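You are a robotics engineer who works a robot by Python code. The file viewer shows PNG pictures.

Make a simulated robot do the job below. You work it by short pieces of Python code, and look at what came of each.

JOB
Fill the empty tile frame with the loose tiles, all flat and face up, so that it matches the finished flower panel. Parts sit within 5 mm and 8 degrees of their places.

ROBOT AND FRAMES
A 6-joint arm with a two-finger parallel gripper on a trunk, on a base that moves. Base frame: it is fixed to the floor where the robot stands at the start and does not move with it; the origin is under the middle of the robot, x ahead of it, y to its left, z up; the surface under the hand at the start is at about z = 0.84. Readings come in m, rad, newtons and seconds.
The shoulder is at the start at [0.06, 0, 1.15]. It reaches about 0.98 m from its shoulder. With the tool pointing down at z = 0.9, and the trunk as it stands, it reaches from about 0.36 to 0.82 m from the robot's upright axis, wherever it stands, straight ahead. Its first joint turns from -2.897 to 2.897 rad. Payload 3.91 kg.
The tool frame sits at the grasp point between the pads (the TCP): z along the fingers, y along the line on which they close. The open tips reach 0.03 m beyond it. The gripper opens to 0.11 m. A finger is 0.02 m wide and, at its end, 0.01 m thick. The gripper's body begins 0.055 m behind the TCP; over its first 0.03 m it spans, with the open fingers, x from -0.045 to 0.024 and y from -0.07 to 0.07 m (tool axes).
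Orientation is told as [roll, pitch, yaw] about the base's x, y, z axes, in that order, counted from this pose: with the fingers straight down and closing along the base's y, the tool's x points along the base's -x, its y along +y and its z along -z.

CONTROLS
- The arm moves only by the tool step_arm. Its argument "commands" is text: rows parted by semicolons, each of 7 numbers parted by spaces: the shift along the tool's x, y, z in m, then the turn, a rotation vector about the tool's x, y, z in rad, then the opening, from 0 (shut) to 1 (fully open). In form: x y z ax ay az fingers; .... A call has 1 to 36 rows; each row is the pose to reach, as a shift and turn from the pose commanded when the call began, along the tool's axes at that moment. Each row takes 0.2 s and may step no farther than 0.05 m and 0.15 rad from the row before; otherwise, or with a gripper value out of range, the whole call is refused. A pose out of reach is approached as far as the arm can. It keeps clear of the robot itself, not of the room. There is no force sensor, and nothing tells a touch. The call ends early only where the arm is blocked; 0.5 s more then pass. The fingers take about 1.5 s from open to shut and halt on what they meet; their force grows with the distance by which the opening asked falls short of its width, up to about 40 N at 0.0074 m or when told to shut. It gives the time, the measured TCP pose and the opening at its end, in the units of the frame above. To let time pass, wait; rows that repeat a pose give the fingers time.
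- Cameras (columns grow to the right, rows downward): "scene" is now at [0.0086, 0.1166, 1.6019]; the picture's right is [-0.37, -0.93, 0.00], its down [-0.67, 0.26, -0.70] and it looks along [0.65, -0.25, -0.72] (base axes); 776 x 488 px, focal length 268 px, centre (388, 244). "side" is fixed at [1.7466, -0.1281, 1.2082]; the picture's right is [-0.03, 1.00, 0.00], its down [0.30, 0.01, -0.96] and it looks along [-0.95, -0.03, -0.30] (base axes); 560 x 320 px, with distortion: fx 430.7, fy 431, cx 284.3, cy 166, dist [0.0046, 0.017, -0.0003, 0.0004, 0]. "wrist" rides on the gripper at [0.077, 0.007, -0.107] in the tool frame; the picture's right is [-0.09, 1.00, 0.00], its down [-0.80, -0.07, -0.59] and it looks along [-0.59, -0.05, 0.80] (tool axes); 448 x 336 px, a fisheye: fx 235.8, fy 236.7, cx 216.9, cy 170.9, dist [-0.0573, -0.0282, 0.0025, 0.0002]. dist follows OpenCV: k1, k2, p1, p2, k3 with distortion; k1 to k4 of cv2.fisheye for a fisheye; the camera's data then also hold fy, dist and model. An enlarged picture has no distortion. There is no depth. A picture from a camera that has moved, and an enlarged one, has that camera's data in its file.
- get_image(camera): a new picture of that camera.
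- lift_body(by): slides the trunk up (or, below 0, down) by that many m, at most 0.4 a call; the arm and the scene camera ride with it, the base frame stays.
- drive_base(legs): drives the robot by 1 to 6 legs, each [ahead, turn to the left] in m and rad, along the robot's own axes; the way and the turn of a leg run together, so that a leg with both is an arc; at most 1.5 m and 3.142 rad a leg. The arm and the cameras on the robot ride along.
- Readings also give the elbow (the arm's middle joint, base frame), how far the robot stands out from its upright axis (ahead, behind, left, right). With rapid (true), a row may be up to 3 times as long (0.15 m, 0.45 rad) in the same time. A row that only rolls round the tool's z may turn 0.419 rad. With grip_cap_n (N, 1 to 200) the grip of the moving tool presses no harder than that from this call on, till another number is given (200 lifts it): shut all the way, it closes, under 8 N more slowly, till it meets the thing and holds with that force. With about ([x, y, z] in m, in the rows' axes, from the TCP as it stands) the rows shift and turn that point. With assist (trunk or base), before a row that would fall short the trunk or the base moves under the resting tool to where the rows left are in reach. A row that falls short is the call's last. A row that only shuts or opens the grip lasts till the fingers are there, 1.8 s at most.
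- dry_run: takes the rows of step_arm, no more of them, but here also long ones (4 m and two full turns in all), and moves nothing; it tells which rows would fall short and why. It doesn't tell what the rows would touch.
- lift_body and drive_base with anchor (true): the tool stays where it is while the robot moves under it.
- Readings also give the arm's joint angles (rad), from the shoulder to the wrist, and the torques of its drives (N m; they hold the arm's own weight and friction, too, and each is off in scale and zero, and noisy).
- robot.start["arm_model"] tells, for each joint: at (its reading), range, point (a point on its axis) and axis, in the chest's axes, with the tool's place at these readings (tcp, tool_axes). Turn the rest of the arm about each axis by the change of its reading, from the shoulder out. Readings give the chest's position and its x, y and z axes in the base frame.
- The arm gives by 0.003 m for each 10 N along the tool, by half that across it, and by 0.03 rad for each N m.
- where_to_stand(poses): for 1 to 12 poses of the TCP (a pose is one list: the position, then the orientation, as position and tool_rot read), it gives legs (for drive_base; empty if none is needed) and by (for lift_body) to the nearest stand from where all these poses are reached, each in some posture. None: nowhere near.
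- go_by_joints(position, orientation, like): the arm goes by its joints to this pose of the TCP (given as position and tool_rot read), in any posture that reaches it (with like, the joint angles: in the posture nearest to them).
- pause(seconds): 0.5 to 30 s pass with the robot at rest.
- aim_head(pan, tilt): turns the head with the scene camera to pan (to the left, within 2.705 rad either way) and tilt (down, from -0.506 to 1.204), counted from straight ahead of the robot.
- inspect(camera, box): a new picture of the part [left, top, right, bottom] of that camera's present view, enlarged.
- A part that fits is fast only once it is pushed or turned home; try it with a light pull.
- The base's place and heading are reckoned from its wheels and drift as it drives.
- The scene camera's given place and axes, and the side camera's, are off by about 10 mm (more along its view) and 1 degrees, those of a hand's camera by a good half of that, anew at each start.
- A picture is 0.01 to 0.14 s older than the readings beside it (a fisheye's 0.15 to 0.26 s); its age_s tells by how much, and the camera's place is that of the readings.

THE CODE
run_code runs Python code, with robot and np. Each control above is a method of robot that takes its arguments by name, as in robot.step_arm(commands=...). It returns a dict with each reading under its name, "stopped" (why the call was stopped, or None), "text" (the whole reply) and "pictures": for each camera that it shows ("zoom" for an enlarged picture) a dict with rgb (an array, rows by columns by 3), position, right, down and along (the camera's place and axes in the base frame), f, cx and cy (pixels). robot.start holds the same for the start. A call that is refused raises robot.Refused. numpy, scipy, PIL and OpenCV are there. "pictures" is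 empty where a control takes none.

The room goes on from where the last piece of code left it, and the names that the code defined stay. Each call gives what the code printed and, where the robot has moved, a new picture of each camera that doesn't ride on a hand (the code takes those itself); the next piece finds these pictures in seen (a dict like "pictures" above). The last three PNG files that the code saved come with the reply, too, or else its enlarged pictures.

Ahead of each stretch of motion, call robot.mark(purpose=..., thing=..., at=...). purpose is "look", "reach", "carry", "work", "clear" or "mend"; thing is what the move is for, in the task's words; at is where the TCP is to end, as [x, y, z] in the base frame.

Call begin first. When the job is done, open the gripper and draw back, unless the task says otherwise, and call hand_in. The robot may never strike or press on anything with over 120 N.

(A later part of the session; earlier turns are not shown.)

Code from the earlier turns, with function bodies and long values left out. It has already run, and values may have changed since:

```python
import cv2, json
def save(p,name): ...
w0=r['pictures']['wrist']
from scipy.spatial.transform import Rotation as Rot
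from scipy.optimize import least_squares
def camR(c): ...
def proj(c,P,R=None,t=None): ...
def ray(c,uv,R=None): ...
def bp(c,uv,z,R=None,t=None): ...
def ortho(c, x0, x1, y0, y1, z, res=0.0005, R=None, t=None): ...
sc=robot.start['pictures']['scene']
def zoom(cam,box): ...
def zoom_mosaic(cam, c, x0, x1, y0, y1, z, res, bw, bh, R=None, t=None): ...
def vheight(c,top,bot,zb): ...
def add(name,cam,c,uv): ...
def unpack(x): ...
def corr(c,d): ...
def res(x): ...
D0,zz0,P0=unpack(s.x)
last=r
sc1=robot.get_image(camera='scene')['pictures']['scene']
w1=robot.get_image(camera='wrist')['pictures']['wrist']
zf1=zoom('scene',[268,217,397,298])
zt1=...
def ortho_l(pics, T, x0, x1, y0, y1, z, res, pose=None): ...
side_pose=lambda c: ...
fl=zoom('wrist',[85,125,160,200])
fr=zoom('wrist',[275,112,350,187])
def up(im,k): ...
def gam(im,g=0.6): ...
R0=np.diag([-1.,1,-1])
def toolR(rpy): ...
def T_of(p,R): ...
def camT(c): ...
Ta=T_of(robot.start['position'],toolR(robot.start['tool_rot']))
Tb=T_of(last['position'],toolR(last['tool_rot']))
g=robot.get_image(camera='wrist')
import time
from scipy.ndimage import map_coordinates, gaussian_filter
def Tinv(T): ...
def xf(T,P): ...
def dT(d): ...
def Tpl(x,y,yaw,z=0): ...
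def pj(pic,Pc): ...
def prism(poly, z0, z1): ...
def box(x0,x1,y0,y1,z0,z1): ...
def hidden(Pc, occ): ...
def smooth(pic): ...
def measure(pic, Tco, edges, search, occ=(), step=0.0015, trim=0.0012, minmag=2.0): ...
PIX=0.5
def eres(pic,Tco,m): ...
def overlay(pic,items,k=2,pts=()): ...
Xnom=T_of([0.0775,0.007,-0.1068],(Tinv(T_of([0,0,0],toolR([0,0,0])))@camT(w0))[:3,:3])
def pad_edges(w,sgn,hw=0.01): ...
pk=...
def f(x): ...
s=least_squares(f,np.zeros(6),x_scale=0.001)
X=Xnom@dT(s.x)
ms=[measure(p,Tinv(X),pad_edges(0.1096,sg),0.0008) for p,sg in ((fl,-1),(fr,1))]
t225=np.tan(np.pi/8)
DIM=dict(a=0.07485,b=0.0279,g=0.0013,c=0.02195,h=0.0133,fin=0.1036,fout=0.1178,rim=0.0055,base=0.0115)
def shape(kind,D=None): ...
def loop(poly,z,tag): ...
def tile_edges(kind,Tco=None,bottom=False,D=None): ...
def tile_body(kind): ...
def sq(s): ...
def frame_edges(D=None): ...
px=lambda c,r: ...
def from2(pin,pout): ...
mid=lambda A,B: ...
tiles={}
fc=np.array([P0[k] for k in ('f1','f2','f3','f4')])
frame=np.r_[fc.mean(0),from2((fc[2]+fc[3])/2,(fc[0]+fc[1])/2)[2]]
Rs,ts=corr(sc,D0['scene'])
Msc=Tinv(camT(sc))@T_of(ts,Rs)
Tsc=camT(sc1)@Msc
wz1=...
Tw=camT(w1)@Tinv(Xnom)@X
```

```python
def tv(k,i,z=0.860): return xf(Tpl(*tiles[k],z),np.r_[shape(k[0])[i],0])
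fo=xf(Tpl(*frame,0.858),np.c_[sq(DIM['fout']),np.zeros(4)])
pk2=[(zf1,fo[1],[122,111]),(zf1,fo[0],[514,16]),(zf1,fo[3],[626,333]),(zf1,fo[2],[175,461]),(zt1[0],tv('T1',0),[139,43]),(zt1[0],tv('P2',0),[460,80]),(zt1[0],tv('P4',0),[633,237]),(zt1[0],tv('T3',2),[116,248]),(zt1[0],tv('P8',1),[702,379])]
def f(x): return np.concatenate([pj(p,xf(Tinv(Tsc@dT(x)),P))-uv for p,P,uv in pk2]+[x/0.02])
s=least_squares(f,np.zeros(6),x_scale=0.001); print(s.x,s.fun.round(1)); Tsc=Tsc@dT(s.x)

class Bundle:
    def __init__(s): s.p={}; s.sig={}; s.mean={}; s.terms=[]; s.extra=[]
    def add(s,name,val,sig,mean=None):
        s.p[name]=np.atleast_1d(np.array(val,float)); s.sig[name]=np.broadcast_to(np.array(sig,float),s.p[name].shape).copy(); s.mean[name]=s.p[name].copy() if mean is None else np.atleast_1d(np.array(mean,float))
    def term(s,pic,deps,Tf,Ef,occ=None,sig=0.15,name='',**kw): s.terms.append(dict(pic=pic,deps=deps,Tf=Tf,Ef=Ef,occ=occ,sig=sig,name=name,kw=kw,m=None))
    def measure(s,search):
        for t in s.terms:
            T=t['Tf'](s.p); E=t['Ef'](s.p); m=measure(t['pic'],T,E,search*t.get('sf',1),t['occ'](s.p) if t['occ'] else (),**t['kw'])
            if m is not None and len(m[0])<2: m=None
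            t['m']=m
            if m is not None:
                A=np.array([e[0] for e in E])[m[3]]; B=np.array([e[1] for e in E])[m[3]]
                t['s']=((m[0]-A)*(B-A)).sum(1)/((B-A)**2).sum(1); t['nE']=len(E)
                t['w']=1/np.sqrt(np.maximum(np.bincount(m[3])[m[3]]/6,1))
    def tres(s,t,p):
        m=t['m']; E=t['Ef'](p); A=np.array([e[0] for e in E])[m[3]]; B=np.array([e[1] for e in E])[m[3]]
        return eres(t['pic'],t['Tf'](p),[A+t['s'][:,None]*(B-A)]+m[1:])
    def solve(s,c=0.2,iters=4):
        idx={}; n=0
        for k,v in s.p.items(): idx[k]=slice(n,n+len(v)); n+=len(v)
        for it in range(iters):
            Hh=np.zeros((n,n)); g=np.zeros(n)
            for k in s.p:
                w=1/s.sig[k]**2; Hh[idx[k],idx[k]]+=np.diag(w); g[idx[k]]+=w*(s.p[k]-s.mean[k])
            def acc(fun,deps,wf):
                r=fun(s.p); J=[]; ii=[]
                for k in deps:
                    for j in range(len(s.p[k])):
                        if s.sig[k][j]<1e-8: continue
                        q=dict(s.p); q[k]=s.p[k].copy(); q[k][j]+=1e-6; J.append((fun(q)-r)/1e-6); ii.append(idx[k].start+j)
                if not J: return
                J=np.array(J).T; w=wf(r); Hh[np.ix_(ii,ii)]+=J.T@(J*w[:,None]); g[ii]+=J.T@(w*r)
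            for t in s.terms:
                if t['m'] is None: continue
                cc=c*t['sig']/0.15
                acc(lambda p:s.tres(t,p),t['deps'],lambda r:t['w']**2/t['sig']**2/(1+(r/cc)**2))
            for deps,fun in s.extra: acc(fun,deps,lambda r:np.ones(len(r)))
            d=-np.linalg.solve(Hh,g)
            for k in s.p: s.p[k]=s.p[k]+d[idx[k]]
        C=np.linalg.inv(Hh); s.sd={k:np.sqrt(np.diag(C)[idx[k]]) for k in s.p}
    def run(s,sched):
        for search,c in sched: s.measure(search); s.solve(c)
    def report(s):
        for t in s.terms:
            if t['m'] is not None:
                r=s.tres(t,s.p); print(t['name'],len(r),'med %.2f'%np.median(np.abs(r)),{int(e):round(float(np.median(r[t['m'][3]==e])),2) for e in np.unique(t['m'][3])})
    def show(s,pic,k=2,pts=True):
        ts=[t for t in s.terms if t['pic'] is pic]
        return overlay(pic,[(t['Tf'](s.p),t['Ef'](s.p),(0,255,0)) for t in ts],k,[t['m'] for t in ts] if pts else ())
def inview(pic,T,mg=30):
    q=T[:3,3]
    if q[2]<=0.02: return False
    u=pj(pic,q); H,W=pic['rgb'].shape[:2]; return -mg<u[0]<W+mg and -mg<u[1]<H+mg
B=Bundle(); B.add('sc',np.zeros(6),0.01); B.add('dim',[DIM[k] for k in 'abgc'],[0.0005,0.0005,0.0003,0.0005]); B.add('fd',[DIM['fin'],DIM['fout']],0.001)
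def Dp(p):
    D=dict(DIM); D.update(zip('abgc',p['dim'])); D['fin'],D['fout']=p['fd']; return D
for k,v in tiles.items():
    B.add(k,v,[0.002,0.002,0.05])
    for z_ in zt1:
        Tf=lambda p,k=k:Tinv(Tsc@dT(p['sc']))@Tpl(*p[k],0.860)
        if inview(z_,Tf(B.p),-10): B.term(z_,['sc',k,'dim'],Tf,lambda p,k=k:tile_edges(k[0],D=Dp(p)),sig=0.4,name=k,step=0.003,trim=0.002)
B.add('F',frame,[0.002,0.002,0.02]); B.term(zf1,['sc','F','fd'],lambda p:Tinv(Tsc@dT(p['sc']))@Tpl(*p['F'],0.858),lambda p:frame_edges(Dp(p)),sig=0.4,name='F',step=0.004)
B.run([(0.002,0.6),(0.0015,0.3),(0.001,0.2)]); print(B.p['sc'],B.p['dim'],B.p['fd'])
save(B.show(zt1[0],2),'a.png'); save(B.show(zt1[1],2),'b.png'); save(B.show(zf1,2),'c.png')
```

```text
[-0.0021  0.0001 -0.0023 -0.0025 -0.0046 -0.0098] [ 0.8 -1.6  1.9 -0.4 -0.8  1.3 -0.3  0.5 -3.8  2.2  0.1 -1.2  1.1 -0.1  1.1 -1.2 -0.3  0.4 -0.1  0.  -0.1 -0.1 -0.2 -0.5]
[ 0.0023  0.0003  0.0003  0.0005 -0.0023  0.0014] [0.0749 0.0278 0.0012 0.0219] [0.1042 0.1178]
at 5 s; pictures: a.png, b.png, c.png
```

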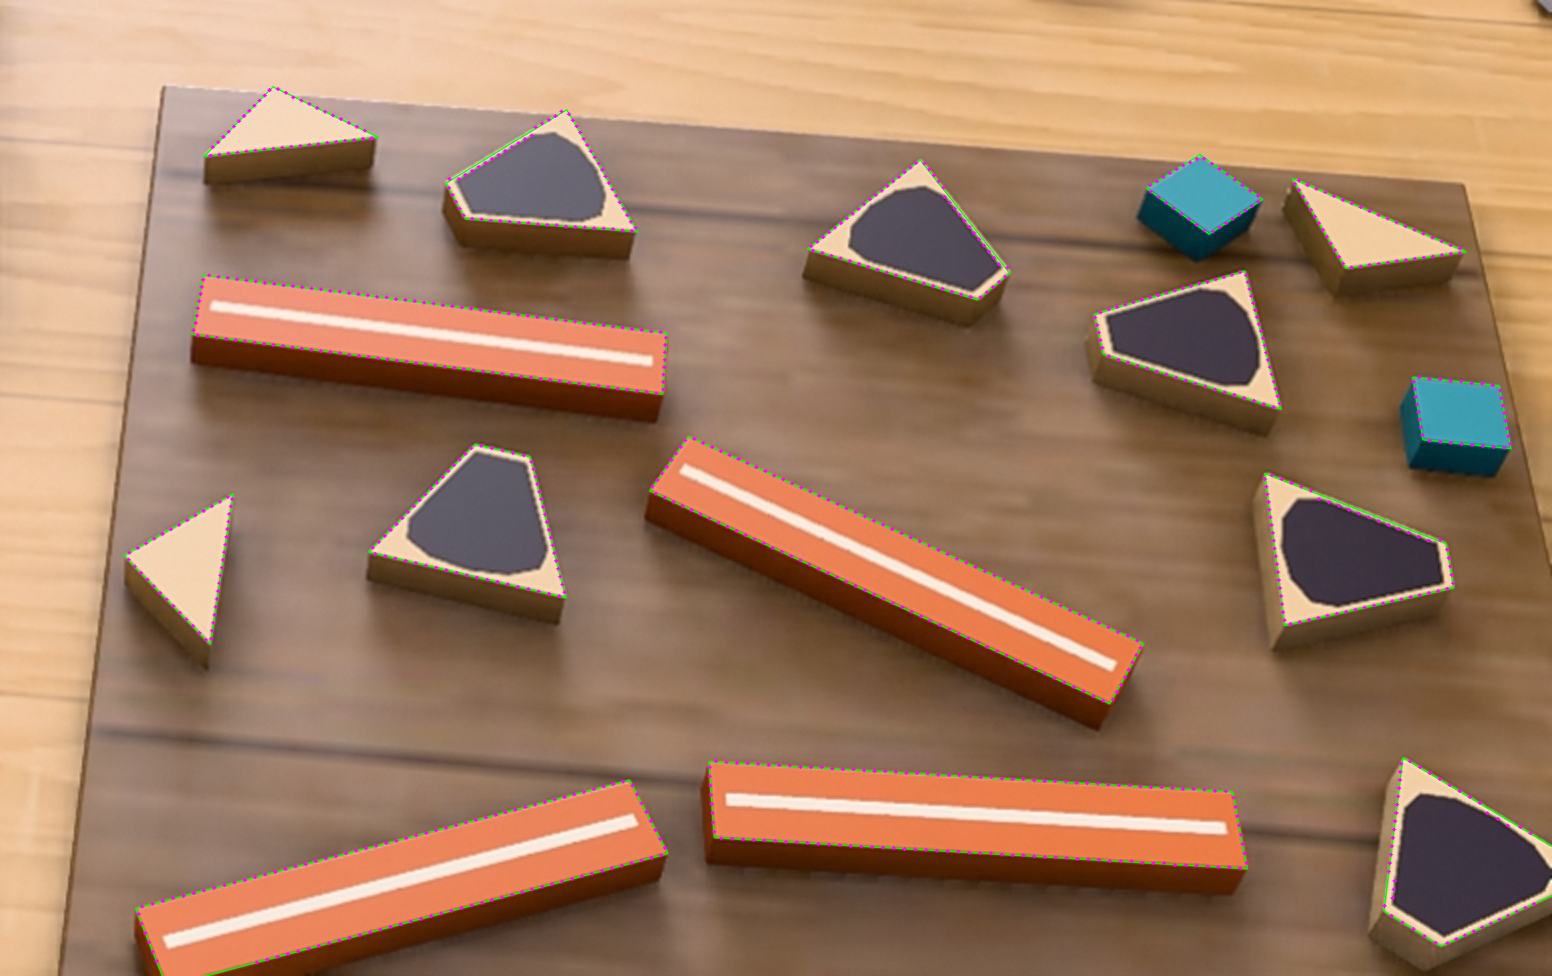

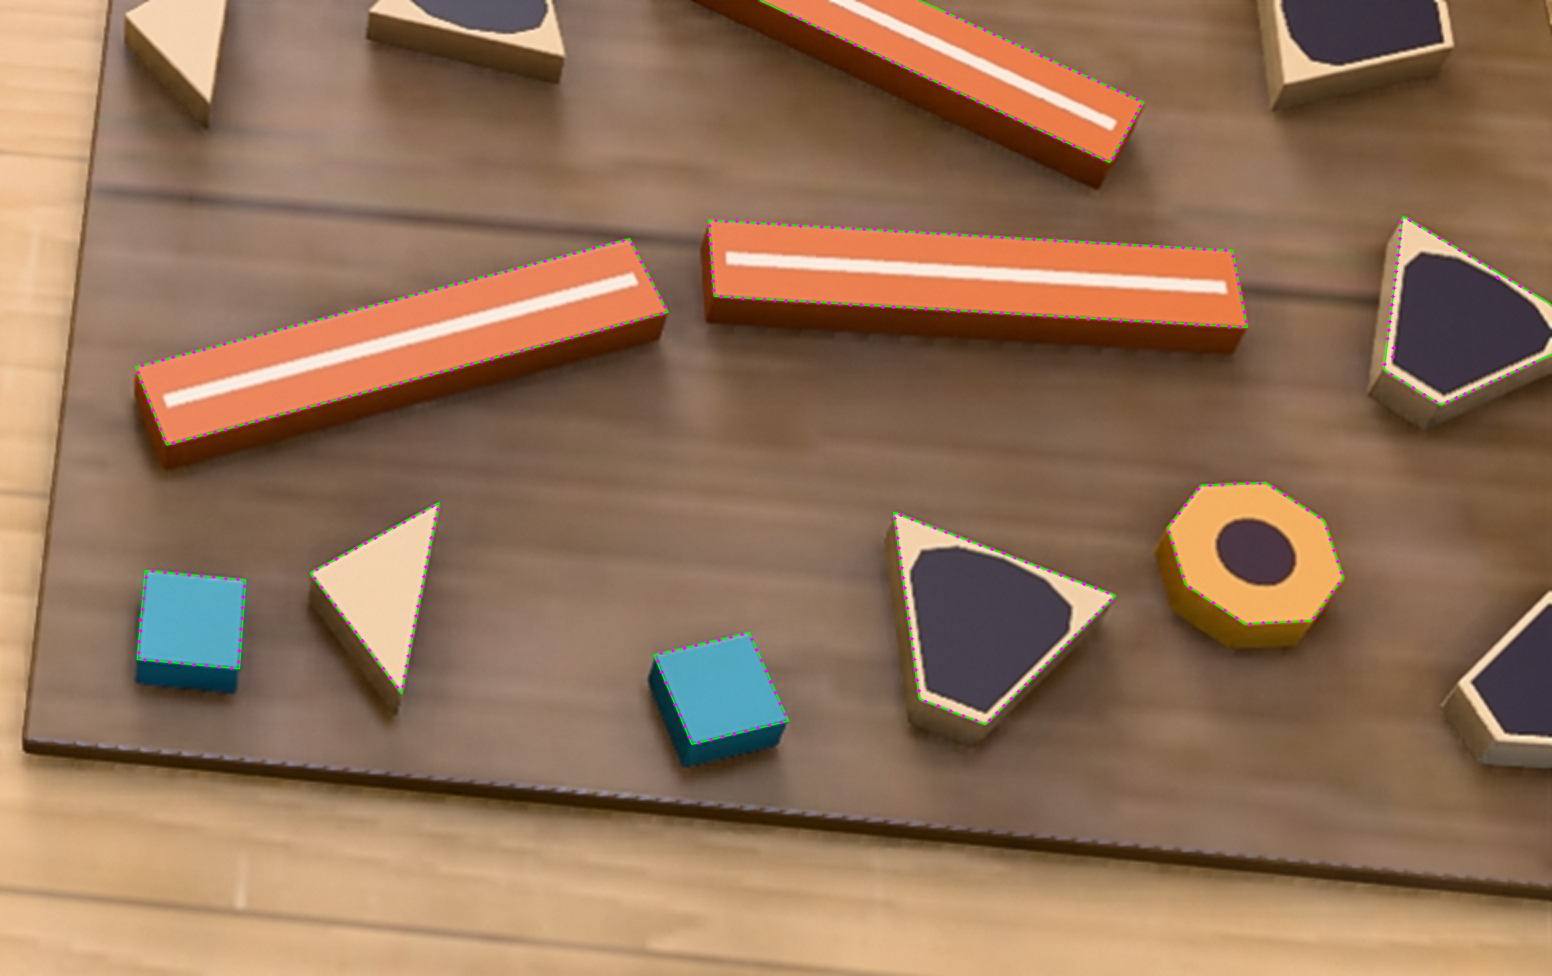

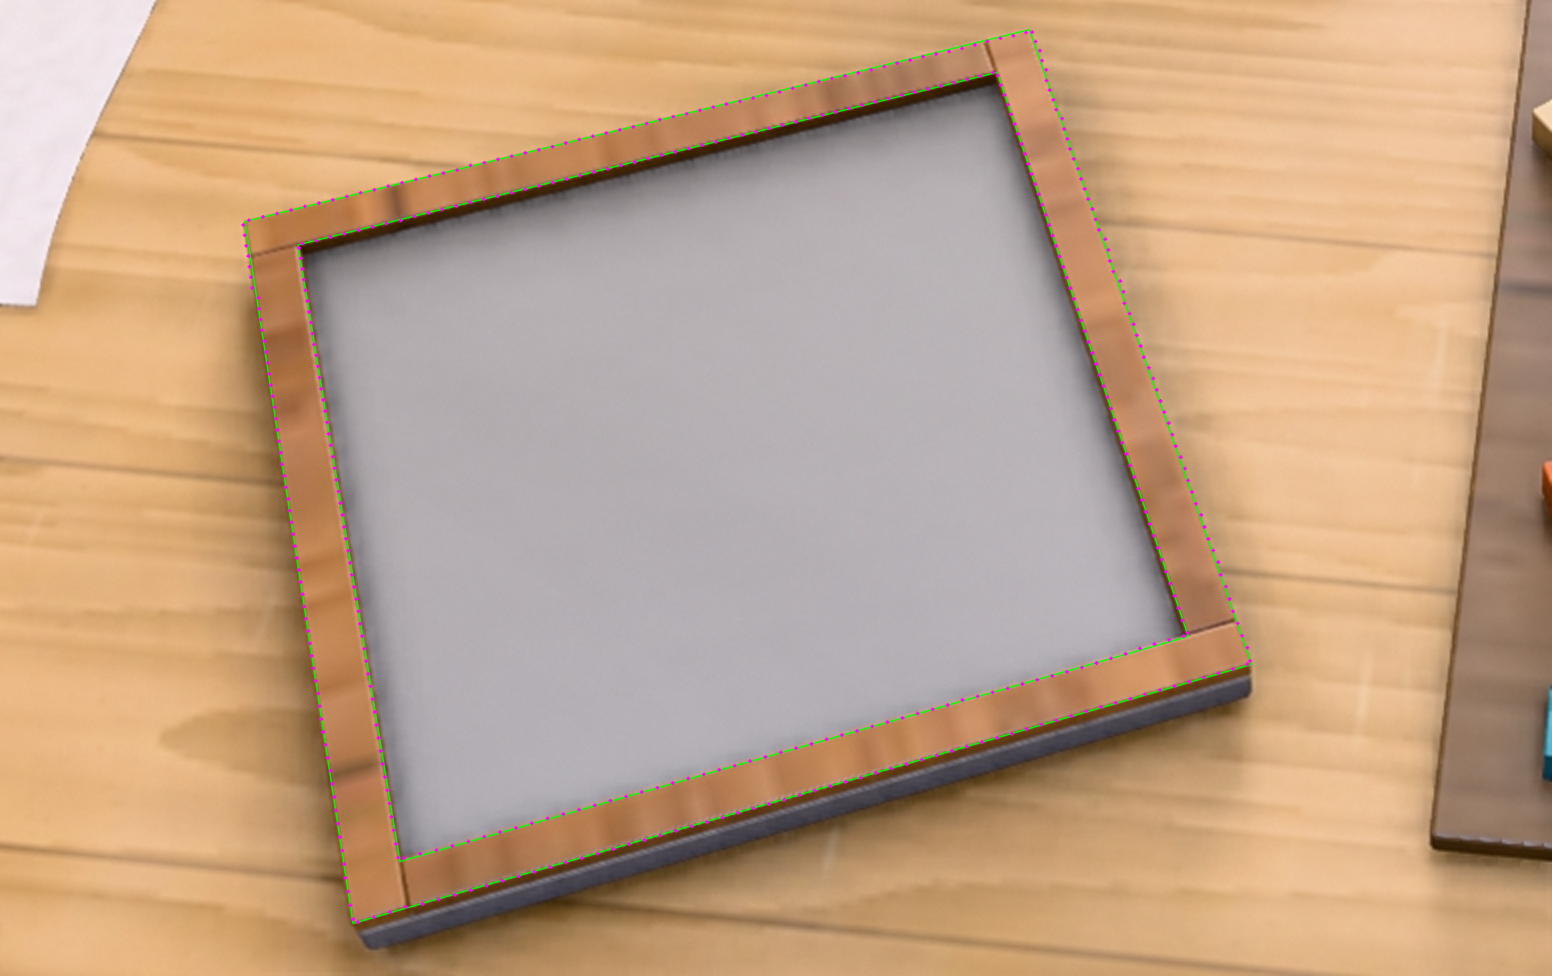

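```python
for k in tiles: tiles[k]=B.p[k].copy()
frame=B.p['F'].copy(); Tsc=Tsc@dT(B.p['sc']); DIM.update(a=0.0749,b=0.0278,g=0.0012,c=0.0219,fin=0.1040)
def toolT(p,yaw,tilt=None):
    R=Rot.from_euler('z',yaw).as_matrix()@R0
    if tilt is not None: R=Rot.from_rotvec(tilt).as_matrix()@R
    return T_of(p,R)
def yaw_of(T): M=T[:3,:3]@R0; return np.arctan2(M[1,0]-M[0,1],M[0,0]+M[1,1])
def tilt_of(T): return Rot.from_matrix(T[:3,:3]@R0@Rot.from_euler('z',-yaw_of(T)).as_matrix()).as_rotvec()
def wrap(a): return (a+np.pi)%(2*np.pi)-np.pi
ST=dict(T=toolT([0.4999,-0.4608,1.1037],-0.3465),g=1.0); LOG=[]
def rows_of(Ts,gs):
    Ti=Tinv(ST['T']); rows=[]
    for T,g in zip(Ts,gs):
        D=Ti@T; rows.append(np.r_[D[:3,3],Rot.from_matrix(D[:3,:3]).as_rotvec(),g].round(6))
    return rows
def fmt(rows): return '; '.join(' '.join('%.6f'%v for v in r_) for r_ in rows)
def send(Ts,gs,**kw):
    rows=rows_of(Ts,gs); r=robot.step_arm(commands=fmt(rows),**kw)
    ST['T']=ST['T']@dT(rows[-1][:6]); ST['g']=gs[-1]; ST['r']=r
    Tm=T_of(r['position'],toolR(r['tool_rot'])); LOG.append((ST['T'].copy(),Tm,r))
    print('rows',len(rows),'stopped',r['stopped'],'t',r['clock'],'pos',r['position'],'meas-cmd mm',((Tm[:3,3]-ST['T'][:3,3])*1000).round(1),'mrad',(Rot.from_matrix(Tm[:3,:3]@ST['T'][:3,:3].T).as_rotvec()*1000).round(1),'w',r['width'],'chest z',r['chest position'][2])
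    if r['stopped']: print(r['text'])
    return r
def sstep(s): s=np.clip(s,0,1); return s*s*(3-2*s)
def arc(T1,g1=None,up0=0.0,dn1=0.0,h0=0.06,h1=0.06,vmax=0.045,v0=0.012,v1=0.006,T0=None,gspan=(0.15,0.75)):
    # straight up by up0, a rounded flight, straight down by dn1
    T0=ST['T'] if T0 is None else T0; g0=ST['g']; g1=g0 if g1 is None else g1
    a=T0[:3,3]; d=T1[:3,3]; z=np.array([0,0,1.]); a1=a+z*up0; d1=d+z*dn1
    s=np.linspace(0,1,400)[:,None]
    P=(1-s)**3*a1+3*(1-s)**2*s*(a1+z*h0)+3*(1-s)*s*s*(d1+z*h1)+s**3*d1; u=sstep(s[:,0])
    if up0: P=np.r_[np.linspace(a,a1,30)[:-1],P]; u=np.r_[np.zeros(29),u]
    if dn1: P=np.r_[P,np.linspace(d1,d,30)[1:]]; u=np.r_[u,np.ones(29)]
    y0=yaw_of(T0); y1=yaw_of(T1); t0=tilt_of(T0); t1=tilt_of(T1); dy=y1-y0
    rot=np.hypot(dy,np.linalg.norm(t1-t0))
    ds=np.maximum(np.linalg.norm(np.diff(P,axis=0),axis=1),np.diff(u)*rot*vmax/0.135); S=np.r_[0,np.cumsum(ds)]
    acc=0.014; v=np.minimum(vmax,np.minimum(np.sqrt(v0**2+2*acc*S),np.sqrt(v1**2+2*acc*0.6*(S[-1]-S))))
    tt=np.r_[0,np.cumsum(ds/((v[1:]+v[:-1])/2))]; n=max(1,int(np.ceil(tt[-1]))); ti=np.arange(1,n+1)/n*tt[-1]
    Ts=[];gs=[]
    for t_ in ti:
        p=[np.interp(t_,tt,P[:,j]) for j in range(3)]; uu=np.interp(t_,tt,u)
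        Ts.append(toolT(p,y0+dy*uu,t0+(t1-t0)*uu)); gs.append(g0+(g1-g0)*float(np.clip((t_/tt[-1]-gspan[0])/(gspan[1]-gspan[0]),0,1)))
    Ts[-1]=T1.copy(); return Ts,gs
def pdist(A,Bp):
    def sd(P,Q):
        N,d=prism(Q,0,1); N=N[:-2,:2]; d=d[:-2]; return ((P@N.T)-d).min(0).max()
    return max(sd(A,Bp),sd(Bp,A))
def poly_w(k,pose): return xf(Tpl(*pose),np.c_[shape(k),np.zeros(len(shape(k)))])[:,:2]
def fingers_poly(pose,w):
    return [xf(Tpl(*pose),np.array([[x0,-0.01,0],[x0+0.01,-0.01,0],[x0+0.01,0.01,0],[x0,0.01,0]]))[:,:2] for x0 in (w/2,-w/2-0.01)]
WID=lambda k: np.ptp(shape(k)[:,0])
for k,v in tiles.items():
    out=[]
    for j in ((0,1) if k[0]=='S' else (0,1,2,3) if k=='C' else (0,)):
        pose=v+[0,0,j*(np.pi/2 if k[0]=='S' else np.pi/4)]
        dd=min((pdist(fp,poly_w(o[0],tiles[o])),o) for o in tiles if o!=k for fp in fingers_poly(pose,WID(k[0])+0.011))
        out.append('psi %.2f room %.1f %s'%((pose[2]+np.pi)%np.pi-np.pi/2,dd[0]*1000,dd[1]))
    print(k,v.round(4),'reach %.3f'%np.hypot(v[0]-0.2787,v[1]+0.1003),out)
for k in ('T1','T2','S3','P1'):
    v=tiles[k]; T=toolT([v[0],v[1],0.884],(v[2]+np.pi)%np.pi-np.pi/2)
    print(k,robot.dry_run(commands=fmt(rows_of([T],[1])))['text'])
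```

```text
T1 [ 1.0454 -0.2092 -0.0676] reach 0.774 ['psi 1.50 room 36.7 P1']
T2 [ 0.9102 -0.5363  2.3084] reach 0.767 ['psi 0.74 room 16.2 P3']
T3 [ 0.8661 -0.1239  1.1869] reach 0.588 ['psi -0.38 room 27.3 P5']
T4 [ 0.6673 -0.124   1.1001] reach 0.389 ['psi -0.47 room 0.2 S1']
P1 [ 0.9956 -0.2795 -1.5075] reach 0.739 ['psi 0.06 room 25.6 T1']
P2 [ 0.9404 -0.3974  0.532 ] reach 0.725 ['psi -1.04 room 14.2 P3']
P3 [ 0.8841 -0.4598 -1.8381] reach 0.704 ['psi -0.27 room 17.6 P2']
P4 [ 0.7875 -0.4735  1.2107] reach 0.631 ['psi -0.36 room 40.8 S4']
P5 [ 0.8639 -0.2213  2.6163] reach 0.598 ['psi 1.05 room 15.6 B1']
P6 [ 0.6173 -0.2767 -0.6646] reach 0.382 ['psi 0.91 room 27.6 S2']
P7 [ 0.5685 -0.4188 -1.4827] reach 0.431 ['psi 0.09 room 28.7 C']
P8 [ 0.6764 -0.4458 -0.9627] reach 0.527 ['psi 0.61 room 34.1 B4']
B1 [ 0.9386 -0.2273 -0.3989] reach 0.672 ['psi 1.17 room 15.6 P5']
B2 [ 0.816  -0.334  -0.8083] reach 0.586 ['psi 0.76 room 47.3 B4']
B3 [ 0.7399 -0.1571  0.0722] reach 0.465 ['psi -1.50 room 23.6 T4']
B4 [ 0.725  -0.3217 -0.2991] reach 0.498 ['psi 1.27 room 28.4 B2']
S1 [ 0.6676 -0.0766 -0.3319] reach 0.390 ['psi 1.24 room 20.3 T4', 'psi -0.33 room 5.5 T4']
S2 [ 0.617  -0.2049  0.0228] reach 0.354 ['psi -1.55 room 38.6 P6', 'psi 0.02 room 20.7 P6']
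S3 [ 0.9421 -0.4956  0.42  ] reach 0.772 ['psi -1.15 room 7.2 P3', 'psi 0.42 room 3.0 T2']
S4 [ 0.8343 -0.5313 -0.3645] reach 0.703 ['psi 1.21 room 25.3 P4', 'psi -0.36 room 27.1 P3']
C [ 0.6229 -0.3583  0.6052] reach 0.430 ['psi -0.97 room 22.0 P7', 'psi -0.18 room 3.8 P6', 'psi 0.61 room 10.8 P6', 'psi 1.39 room 31.5 P6']
T1 every row is in reach
T2 every row is in reach
S3 every row is in reach
P1 every row is in reach
at 5 s; pictures: scene, side
```

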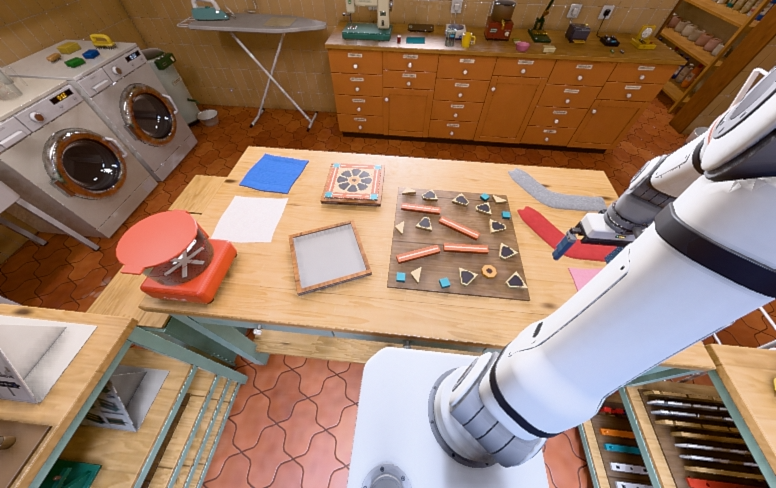

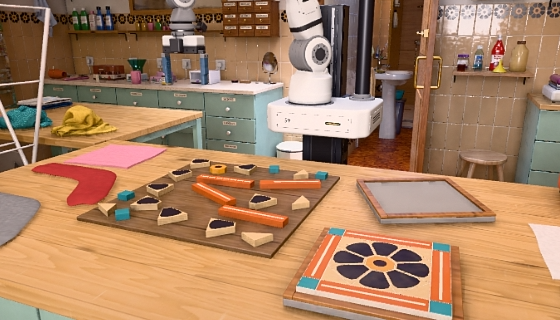

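```python
v=tiles['S2']; T=toolT([v[0],v[1],0.935],v[2])
Ts,gs=arc(T,g1=0.040/0.11,h0=0.0,h1=0.08)
print(robot.dry_run(commands=fmt(rows_of(Ts,gs)))['text'])
robot.mark(purpose='reach',thing='teal corner tile',at=[round(v[0],3),round(v[1],3),0.884])
r=send(Ts,gs); print(r['text'])
robot.get_image(camera='wrist')
w2=robot.get_image(camera='wrist')['pictures']['wrist']; save(up(w2['rgb'],2),'a.png'); print(w2['position'],w2['age_s'])
```

```text
every row is in reach
rows 11 stopped None t 7.4 pos [0.6168, -0.2055, 0.9365] meas-cmd mm [-0.2 -0.6  1.5] mrad [4.  2.1 1.2] w 0.04 chest z 1.1494
clock: 7.4
position: [0.6168, -0.2055, 0.9365]
tool_rot: [0.004, 0.002, 0.024]
width: 0.04
joint angles: [-0.045, 0.482, 0.0, 2.388, 0.007, 0.276, -0.33]
joint torques: [0.5, -14.29, -0.18, -3.36, 0.21, 0.08, -0.12]
elbow: [0.486, -0.1667, 1.4833]
joints allow a turn about the tool's z of: [3.316, -2.618]
trunk travel left (down, up): [-0.575, 0.035]
robot x, y, heading: [0.2211, -0.0776, -0.343]
stands out: [0.462, 0.26, 0.263, 0.263]
chest position: [0.2223, -0.0799, 1.1494]
chest axes: [[0.9407, -0.3393, -0.0001], [0.3393, 0.9407, -0.0001], [0.0002, 0.0, 1.0]]
head pan, tilt: [0.119, 0.949]
[ 0.54   -0.2005  1.042 ] 0.25
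at 7 s; pictures: scene, side, a.png
```

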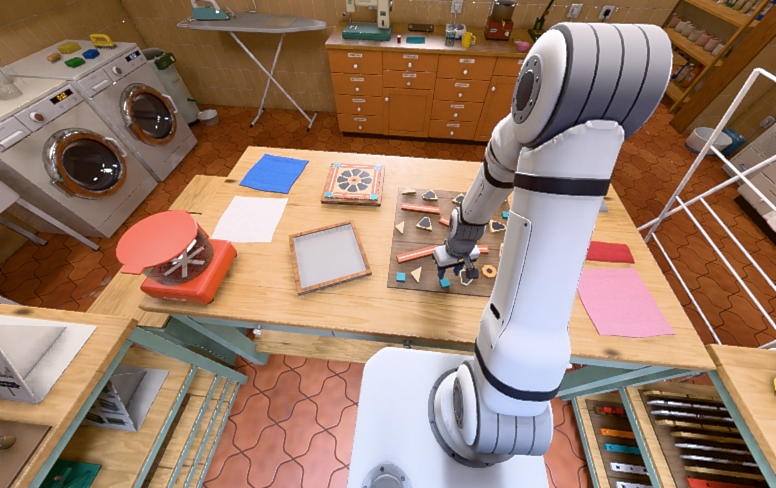

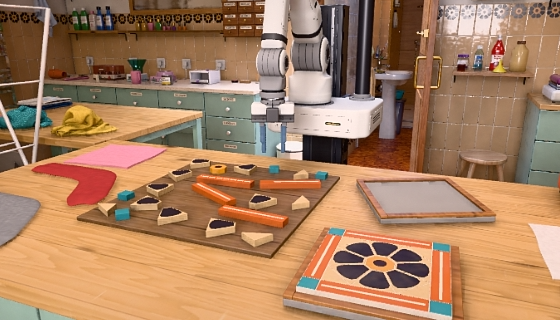

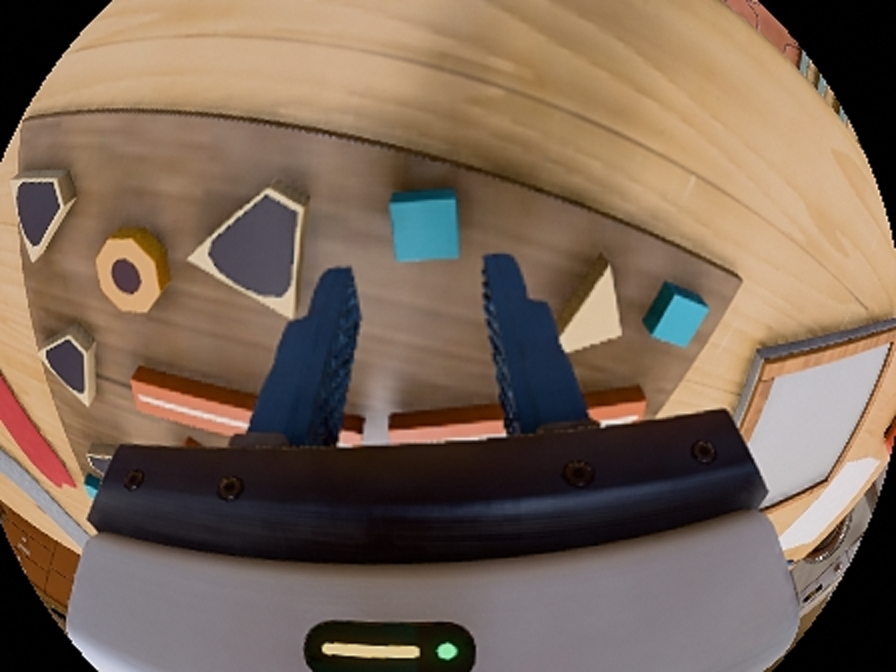

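```python
def wgrid(boxes): return [zoom('wrist',b) for b in boxes]
t0=time.time()
wz2=wgrid([[175,75,250,150],[88,82,168,162],[30,95,105,170],[275,110,365,200],[10,150,130,230],[355,140,445,250]])
fz2=wgrid([[135,125,210,200],[215,120,290,195]]); print(time.time()-t0)
save(np.hstack([gam(z_['rgb']) for z_ in fz2]+[wz2[0]['rgb']]),'a.png')
Tw=camT(w2)@Tinv(Xnom)@X
ims=[overlay(z_,[(Tinv(Tw)@Tpl(*v,0.860),tile_edges(k[0]),(0,255,0)) for k,v in tiles.items()]+[(Tinv(Tw)@Tpl(*frame,0.858),frame_edges(),(0,255,0))],1) for z_ in wz2]
save(np.vstack([np.hstack(ims[:3]),np.hstack(ims[3:])]),'b.png')
```

```text
5.521850824356079
at 7 s; pictures: a.png, b.png
```

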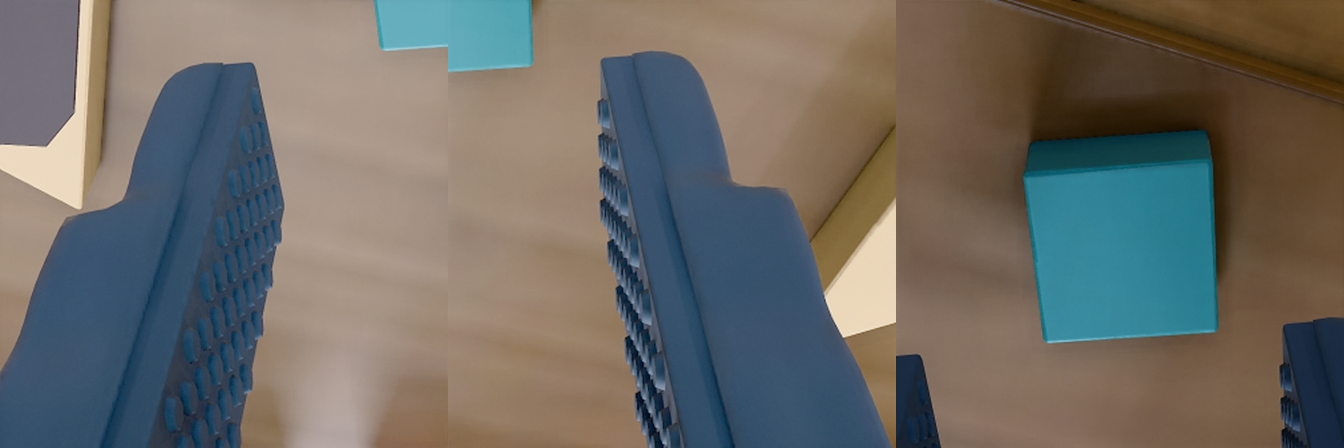

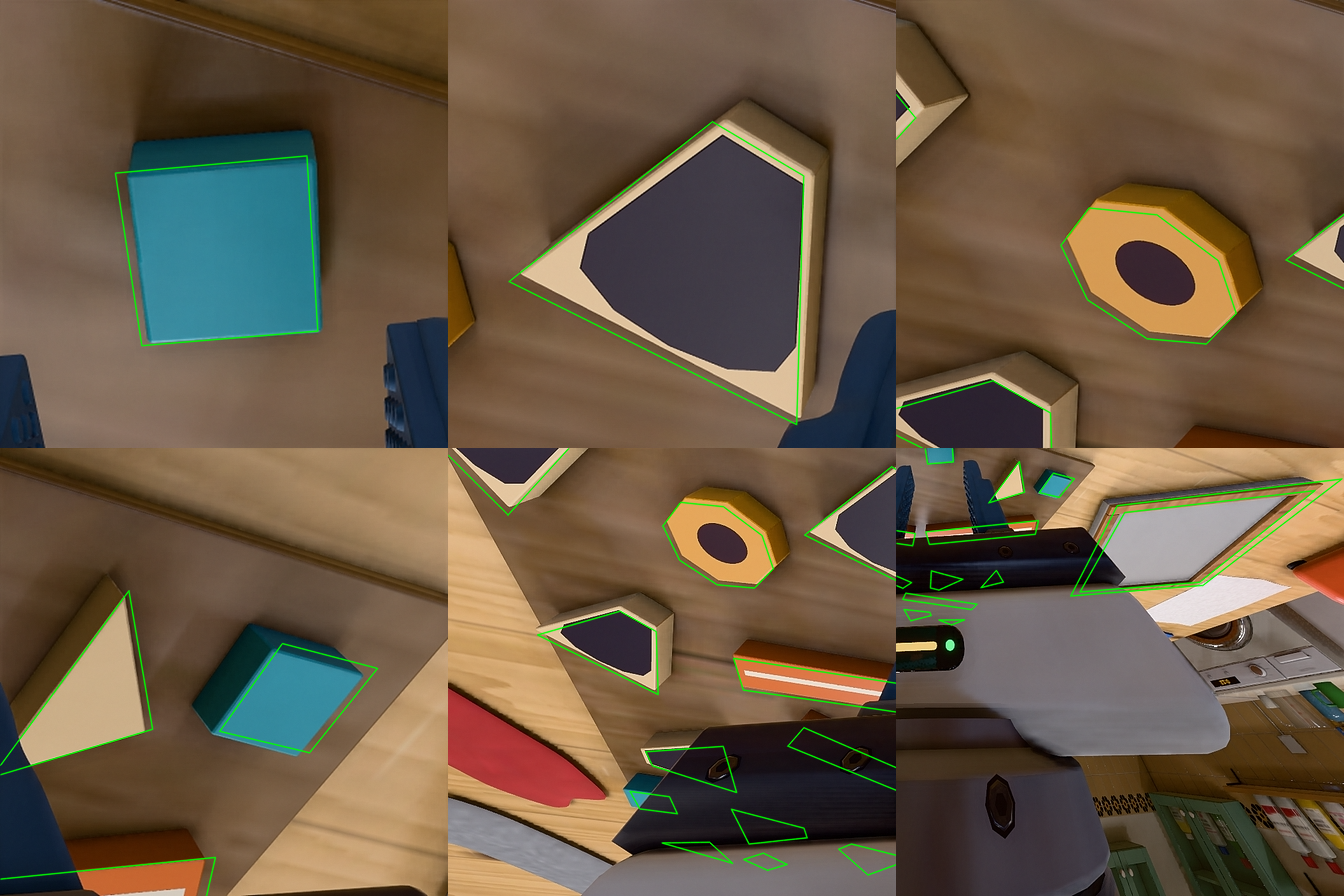

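```python
LUM=(0.577,0.577,0.577)
PAINT=dict(P=np.array([0.0256,0.0082,0.0579,0.0215,0.0661,0.0207,0.0714,0.0124,0.0729]),B=np.array([0.00205,0.0702]),C=np.array([0.0104]),z=np.array([0.0002]))
def paint_edges(kind,PT=None):
    PT=PT or PAINT; z=PT['z'][0]
    if kind=='P':
        q=PT['P']; h=[(q[0],-q[1]),(q[2],-q[3]),(q[4],-q[5]),(q[6],-q[7]),(q[8],0),(q[6],q[7]),(q[4],q[5]),(q[2],q[3]),(q[0],q[1])]
        return loop(np.array(h)-[0.0484,0],z,('paint',LUM,-1))
    if kind=='B':
        s_,l=PT['B']; return loop(np.array([[s_,-l],[s_,l],[-s_,l],[-s_,-l]]),z,('paint',(0.1,0.6,0.8),1))
    if kind=='C':
        an=np.arange(16)*np.pi/8; return loop(PT['C'][0]/0.99*np.c_[np.cos(an),np.sin(an)],z,('paint',LUM,-1))
    return []
def top_edges(kind,D=None):
    return loop(shape(kind,D),-0.0002,('top',LUM,1) if kind in 'PT' else 'top')
def all_edges(kind,D=None,PT=None): return top_edges(kind,D)+paint_edges(kind,PT)
def grip_occ(Tct,w):
    o=[(Tct,box(-0.045,0.026,-0.072,0.072,-0.1,-0.055),0.001)]
    for sg in (-1,1):
        a_,b_=sorted((sg*w/2,sg*(w/2+0.0105))); o.append((Tct,box(-0.01,0.01,a_,b_,0.0,0.03),0.0008))
        a_,b_=sorted((sg*w/2,sg*(w/2+0.017))); o.append((Tct,box(-0.0105,0.0105,a_,b_,-0.055,0.007),0.0008))
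    return o
STOPS=[dict(C=camT(w1),w=0.1096,pics=wz1,fz=[fl,fr]),dict(C=camT(w2),w=0.040,pics=wz2[:5],fz=fz2)]
dX=np.r_[(Tinv(Xnom)@X)[:3,3],Rot.from_matrix((Tinv(Xnom)@X)[:3,:3]).as_rotvec()]
def PTp(p): return dict(P=p['pP'],B=p['pB'],C=p['pC'],z=p['pz'])
def build():
    B=Bundle(); B.add('sc',np.zeros(6),0.02); B.add('dim',[DIM[k] for k in 'abgc'],[0.001,0.0005,0.0003,0.0005]); B.add('fd',[DIM['fin'],DIM['fout']],0.001)
    B.add('z',[0.860,0.858],0.01); B.add('X',dX,[0.005]*3+[0.008]*3,mean=np.zeros(6)); B.add('pad',[0.0004,0.0098],0.0004)
    B.add('pP',PAINT['P'],0.0005); B.add('pB',PAINT['B'],0.0005); B.add('pC',PAINT['C'],0.0005); B.add('pz',PAINT['z'],0.0002)
    B.add('F',frame,[0.02,0.02,0.05])
    for k,v in tiles.items():
        B.add(k,v,[0.02,0.02,0.05])
        for z_ in zt1:
            Tf=lambda p,k=k:Tinv(Tsc@dT(p['sc']))@Tpl(*p[k],p['z'][0])
            if inview(z_,Tf(B.p),-10):
                B.term(z_,['sc',k,'dim','z'],Tf,lambda p,k=k:top_edges(k[0],Dp(p)),sig=0.5,name='sc'+k,step=0.003,trim=0.002); B.terms[-1]['sf']=0
    B.term(zf1,['sc','F','fd','z'],lambda p:Tinv(Tsc@dT(p['sc']))@Tpl(*p['F'],p['z'][1]),lambda p:frame_edges(Dp(p)),sig=0.4,name='scF',step=0.004); B.terms[-1]['sf']=0
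    B.extra.append((['z'],lambda p:np.array([(p['z'][0]-p['z'][1]-0.002)/0.001])))
    for i,S in enumerate(STOPS):
        nn='n%d'%i; B.add(nn,np.zeros(6),[0.0007]*3+[0.0015]*3)
        Tc=lambda p,S=S,nn=nn:S['C']@Tinv(Xnom)@dT(p[nn])@Xnom@dT(p['X'])
        for z_ in S['pics']:
            for k in tiles:
                Tf=lambda p,k=k,Tc=Tc:Tinv(Tc(p))@Tpl(*p[k],p['z'][0])
                if inview(z_,Tf(B.p),0):
                    B.term(z_,[nn,'X',k,'dim','z','pz']+({'P':['pP'],'B':['pB'],'C':['pC']}.get(k[0],[])),Tf,lambda p,k=k:all_edges(k[0],Dp(p),PTp(p)),occ=lambda p,S=S:grip_occ(Tinv(Xnom@dT(p['X'])),S['w']),sig=0.2,name='w%d%s'%(i,k),trim=0.0008)
        for z_,sg in zip(S['fz'],(-1,1)):
            def Ef(p,S=S,sg=sg):
                y=sg*(S['w']/2+p['pad'][0]); hw=p['pad'][1]
                E=[([hw,y,0.03],[-hw,y,0.03],'e'),([hw,y+sg*0.0001,0.03],[hw,y+sg*0.004,0.03],'e')]
                if S['w']>0.1: E+=[([hw,y,0.028],[hw,y,-0.01],'e'),([-hw,y,0.028],[-hw,y,-0.01],'e')]
                elif sg>0: E=E[1:]+[([hw,y,0.03],[hw,y,0.025],'e')]
                return [(np.array(a_),np.array(b_),c_) for a_,b_,c_ in E]
            B.term(z_,['X','pad'],lambda p:Tinv(Xnom@dT(p['X'])),Ef,sig=0.15,name='f%d%d'%(i,sg),step=0.0007,trim=0.0007); B.terms[-1]['sf']=0.4
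    return B
B=build(); t0=time.time()
B.run([(0.004,1.5),(0.003,0.8),(0.002,0.4),(0.001,0.2),(0.0007,0.15)]); print(time.time()-t0)
for k in ('sc','dim','fd','z','X','pad','n0','n1','pP','pB','pC','pz','S2','F'): print(k,(B.p[k]*1000).round(2),'+-',(B.sd[k]*1000).round(2))
ims=[B.show(z_,1) for z_ in wz2[:5]+fz2+wz1[:3]+[fl,fr]]
save(np.vstack([np.hstack(ims[:4]),np.hstack(ims[4:8]),np.hstack(ims[8:12])]),'a.png')
B.terms=[t for t in B.terms if not t['name'].startswith('sc')]; B.report()
```

```text
19.739287853240967
sc [-6.88 -3.22  2.69 -1.38  8.11 12.63] +- [1.31 1.02 1.61 0.9  1.25 1.08]
dim [74.94 27.78  1.24 21.9 ] +- [0.19 0.09 0.05 0.06]
fd [104.21 117.76] +- [0.3  0.34]
z [858.91 856.96] +- [0.84 1.25]
X [ 2.58 -1.59  7.08 -0.65  9.9   4.95] +- [0.19 0.18 0.23 1.19 1.18 0.6 ]
pad [0.4  9.57] +- [0.07 0.05]
n0 [ 0.03 -0.07  0.59  1.48 -0.   -0.72] +- [0.53 0.58 0.55 0.96 1.1  1.02]
n1 [-0.06  0.08 -0.6  -1.19  0.24  0.16] +- [0.54 0.57 0.55 0.93 1.11 1.03]
pP [25.32  8.   57.93 21.57 65.99 20.55 71.2  12.05 72.79] +- [0.07 0.05 0.14 0.07 0.09 0.08 0.09 0.16 0.08]
pB [ 2.13 70.18] +- [0.06 0.19]
pC [10.51] +- [0.03]
pz [0.2] +- [0.03]
S2 [ 617.98 -203.5     6.28] +- [0.62 0.57 4.29]
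F [816.67 135.94  79.54] +- [1.3  1.27 1.72]
w0P7 219 med 0.03 {0: -0.03, 1: -0.02, 2: -0.05, 3: 0.05, 4: 0.04, 5: 0.03, 6: -0.0, 7: 0.02, 8: 0.02, 9: 0.03, 10: 0.05, 11: 0.07, 12: 0.02}
w0C 62 med 0.10 {2: -0.14, 3: -0.19, 4: -0.13, 5: 0.02, 12: 0.07, 13: 0.07, 14: 0.04, 15: 0.02, 16: 0.01, 17: -0.0, 18: -0.03, 19: -0.05, 20: -0.03, 21: -0.05, 22: 0.01, 23: 0.02}
w0P6 219 med 0.03 {0: -0.0, 1: -0.12, 2: -0.12, 3: 0.01, 4: 0.01, 5: 0.01, 6: -0.08, 7: -0.08, 8: -0.06, 9: -0.03, 10: -0.0, 11: 0.03, 12: -0.02}
w0C 99 med 0.09 {0: -0.1, 1: -0.11, 2: -0.1, 3: -0.12, 4: -0.11, 5: 0.01, 7: -0.03, 8: -0.05, 9: -0.02, 10: -0.0, 11: 0.02, 12: 0.05, 13: 0.07, 14: 0.12, 15: 0.09, 16: 0.08, 17: 0.06, 18: 0.0, 19: -0.06, 20: -0.11, 21: -0.13, 22: -0.09, 23: -0.09}
w0P4 126 med 0.07 {0: -0.12, 1: -0.06, 2: -0.15, 7: 0.03, 8: 0.01, 9: 0.01, 10: 0.01, 11: 0.06, 12: 0.08}
w0P8 219 med 0.05 {0: -0.05, 1: -0.08, 2: -0.01, 3: 0.06, 4: 0.02, 5: 0.03, 6: 0.01, 7: 0.06, 8: 0.06, 9: 0.08, 10: 0.04, 11: 0.07, 12: 0.0}
w0T4 93 med 0.04 {0: -0.02, 1: -0.06, 2: -0.02}
w0B3 422 med 0.02 {0: 0.03, 1: 0.03, 2: -0.0, 3: 0.08, 4: 0.01, 5: 0.17, 6: 0.02, 7: -0.21}
w0S1 68 med 0.04 {0: -0.06, 1: 0.01, 2: -0.01, 3: -0.0}
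w0S2 68 med 0.04 {0: -0.01, 1: -0.05, 2: -0.06, 3: -0.03}
f0-1 136 med 0.03 {0: 0.02, 1: 0.04, 2: -0.11, 3: 0.01}
f01 136 med 0.01 {0: -0.0, 1: 0.01, 2: -0.04, 3: 0.0}
w1S2 68 med 0.13 {0: -0.12, 1: 0.14, 2: -0.27, 3: 0.06}
w1P6 208 med 0.04 {0: -0.08, 1: -0.01, 2: 0.04, 3: 0.06, 4: 0.02, 5: 0.05, 6: 0.01, 7: 0.01, 8: 0.01, 9: -0.05, 10: -0.08, 11: -0.04, 12: -0.02}
w1P8 104 med 0.05 {0: 0.05, 1: 0.2, 2: 0.19, 3: 0.04, 4: 0.01, 5: 0.06, 6: 0.06, 7: 0.05, 11: -0.09, 12: -0.01}
w1C 120 med 0.07 {0: 0.23, 1: -0.14, 2: 0.09, 3: 0.07, 4: 0.02, 5: 0.05, 6: 0.03, 7: 0.2, 8: -0.11, 9: -0.01, 10: 0.01, 11: 0.04, 12: 0.07, 13: 0.1, 14: 0.1, 15: 0.09, 16: 0.09, 17: 0.05, 18: 0.04, 19: 0.01, 20: -0.02, 21: -0.04, 22: -0.07, 23: -0.15}
w1T4 63 med 0.03 {0: -0.02, 1: 0.0, 2: -0.04}
w1S1 68 med 0.09 {0: -0.04, 1: 0.08, 2: -0.29, 3: 0.09}
w1P6 105 med 0.12 {0: 0.02, 3: -0.17, 4: -0.13, 5: -0.08, 6: -0.02, 7: 0.04, 8: 0.06}
w1P8 219 med 0.08 {0: 0.13, 1: 0.18, 2: 0.12, 3: -0.07, 4: -0.05, 5: 0.01, 6: -0.01, 7: -0.09, 8: -0.08, 9: 0.02, 10: -0.09, 11: -0.0, 12: -0.03}
w1B4 185 med 0.04 {0: 0.07, 2: -0.02, 3: -0.0, 4: -0.0, 6: -0.02, 7: 0.08}
w1C 120 med 0.06 {0: 0.12, 1: -0.1, 2: -0.05, 3: -0.04, 4: 0.01, 5: 0.06, 6: 0.04, 7: 0.21, 8: -0.12, 9: -0.05, 10: -0.01, 11: 0.02, 12: 0.06, 13: 0.05, 14: 0.03, 15: 0.01, 16: 0.01, 17: 0.01, 18: 0.01, 19: -0.02, 20: -0.03, 21: -0.05, 22: -0.12, 23: -0.15}
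f1-1 30 med 0.02 {0: 0.02, 1: 0.03}
f11 10 med 0.02 {0: -0.01, 1: 0.03}
at 7 s; pictures: a.png
```

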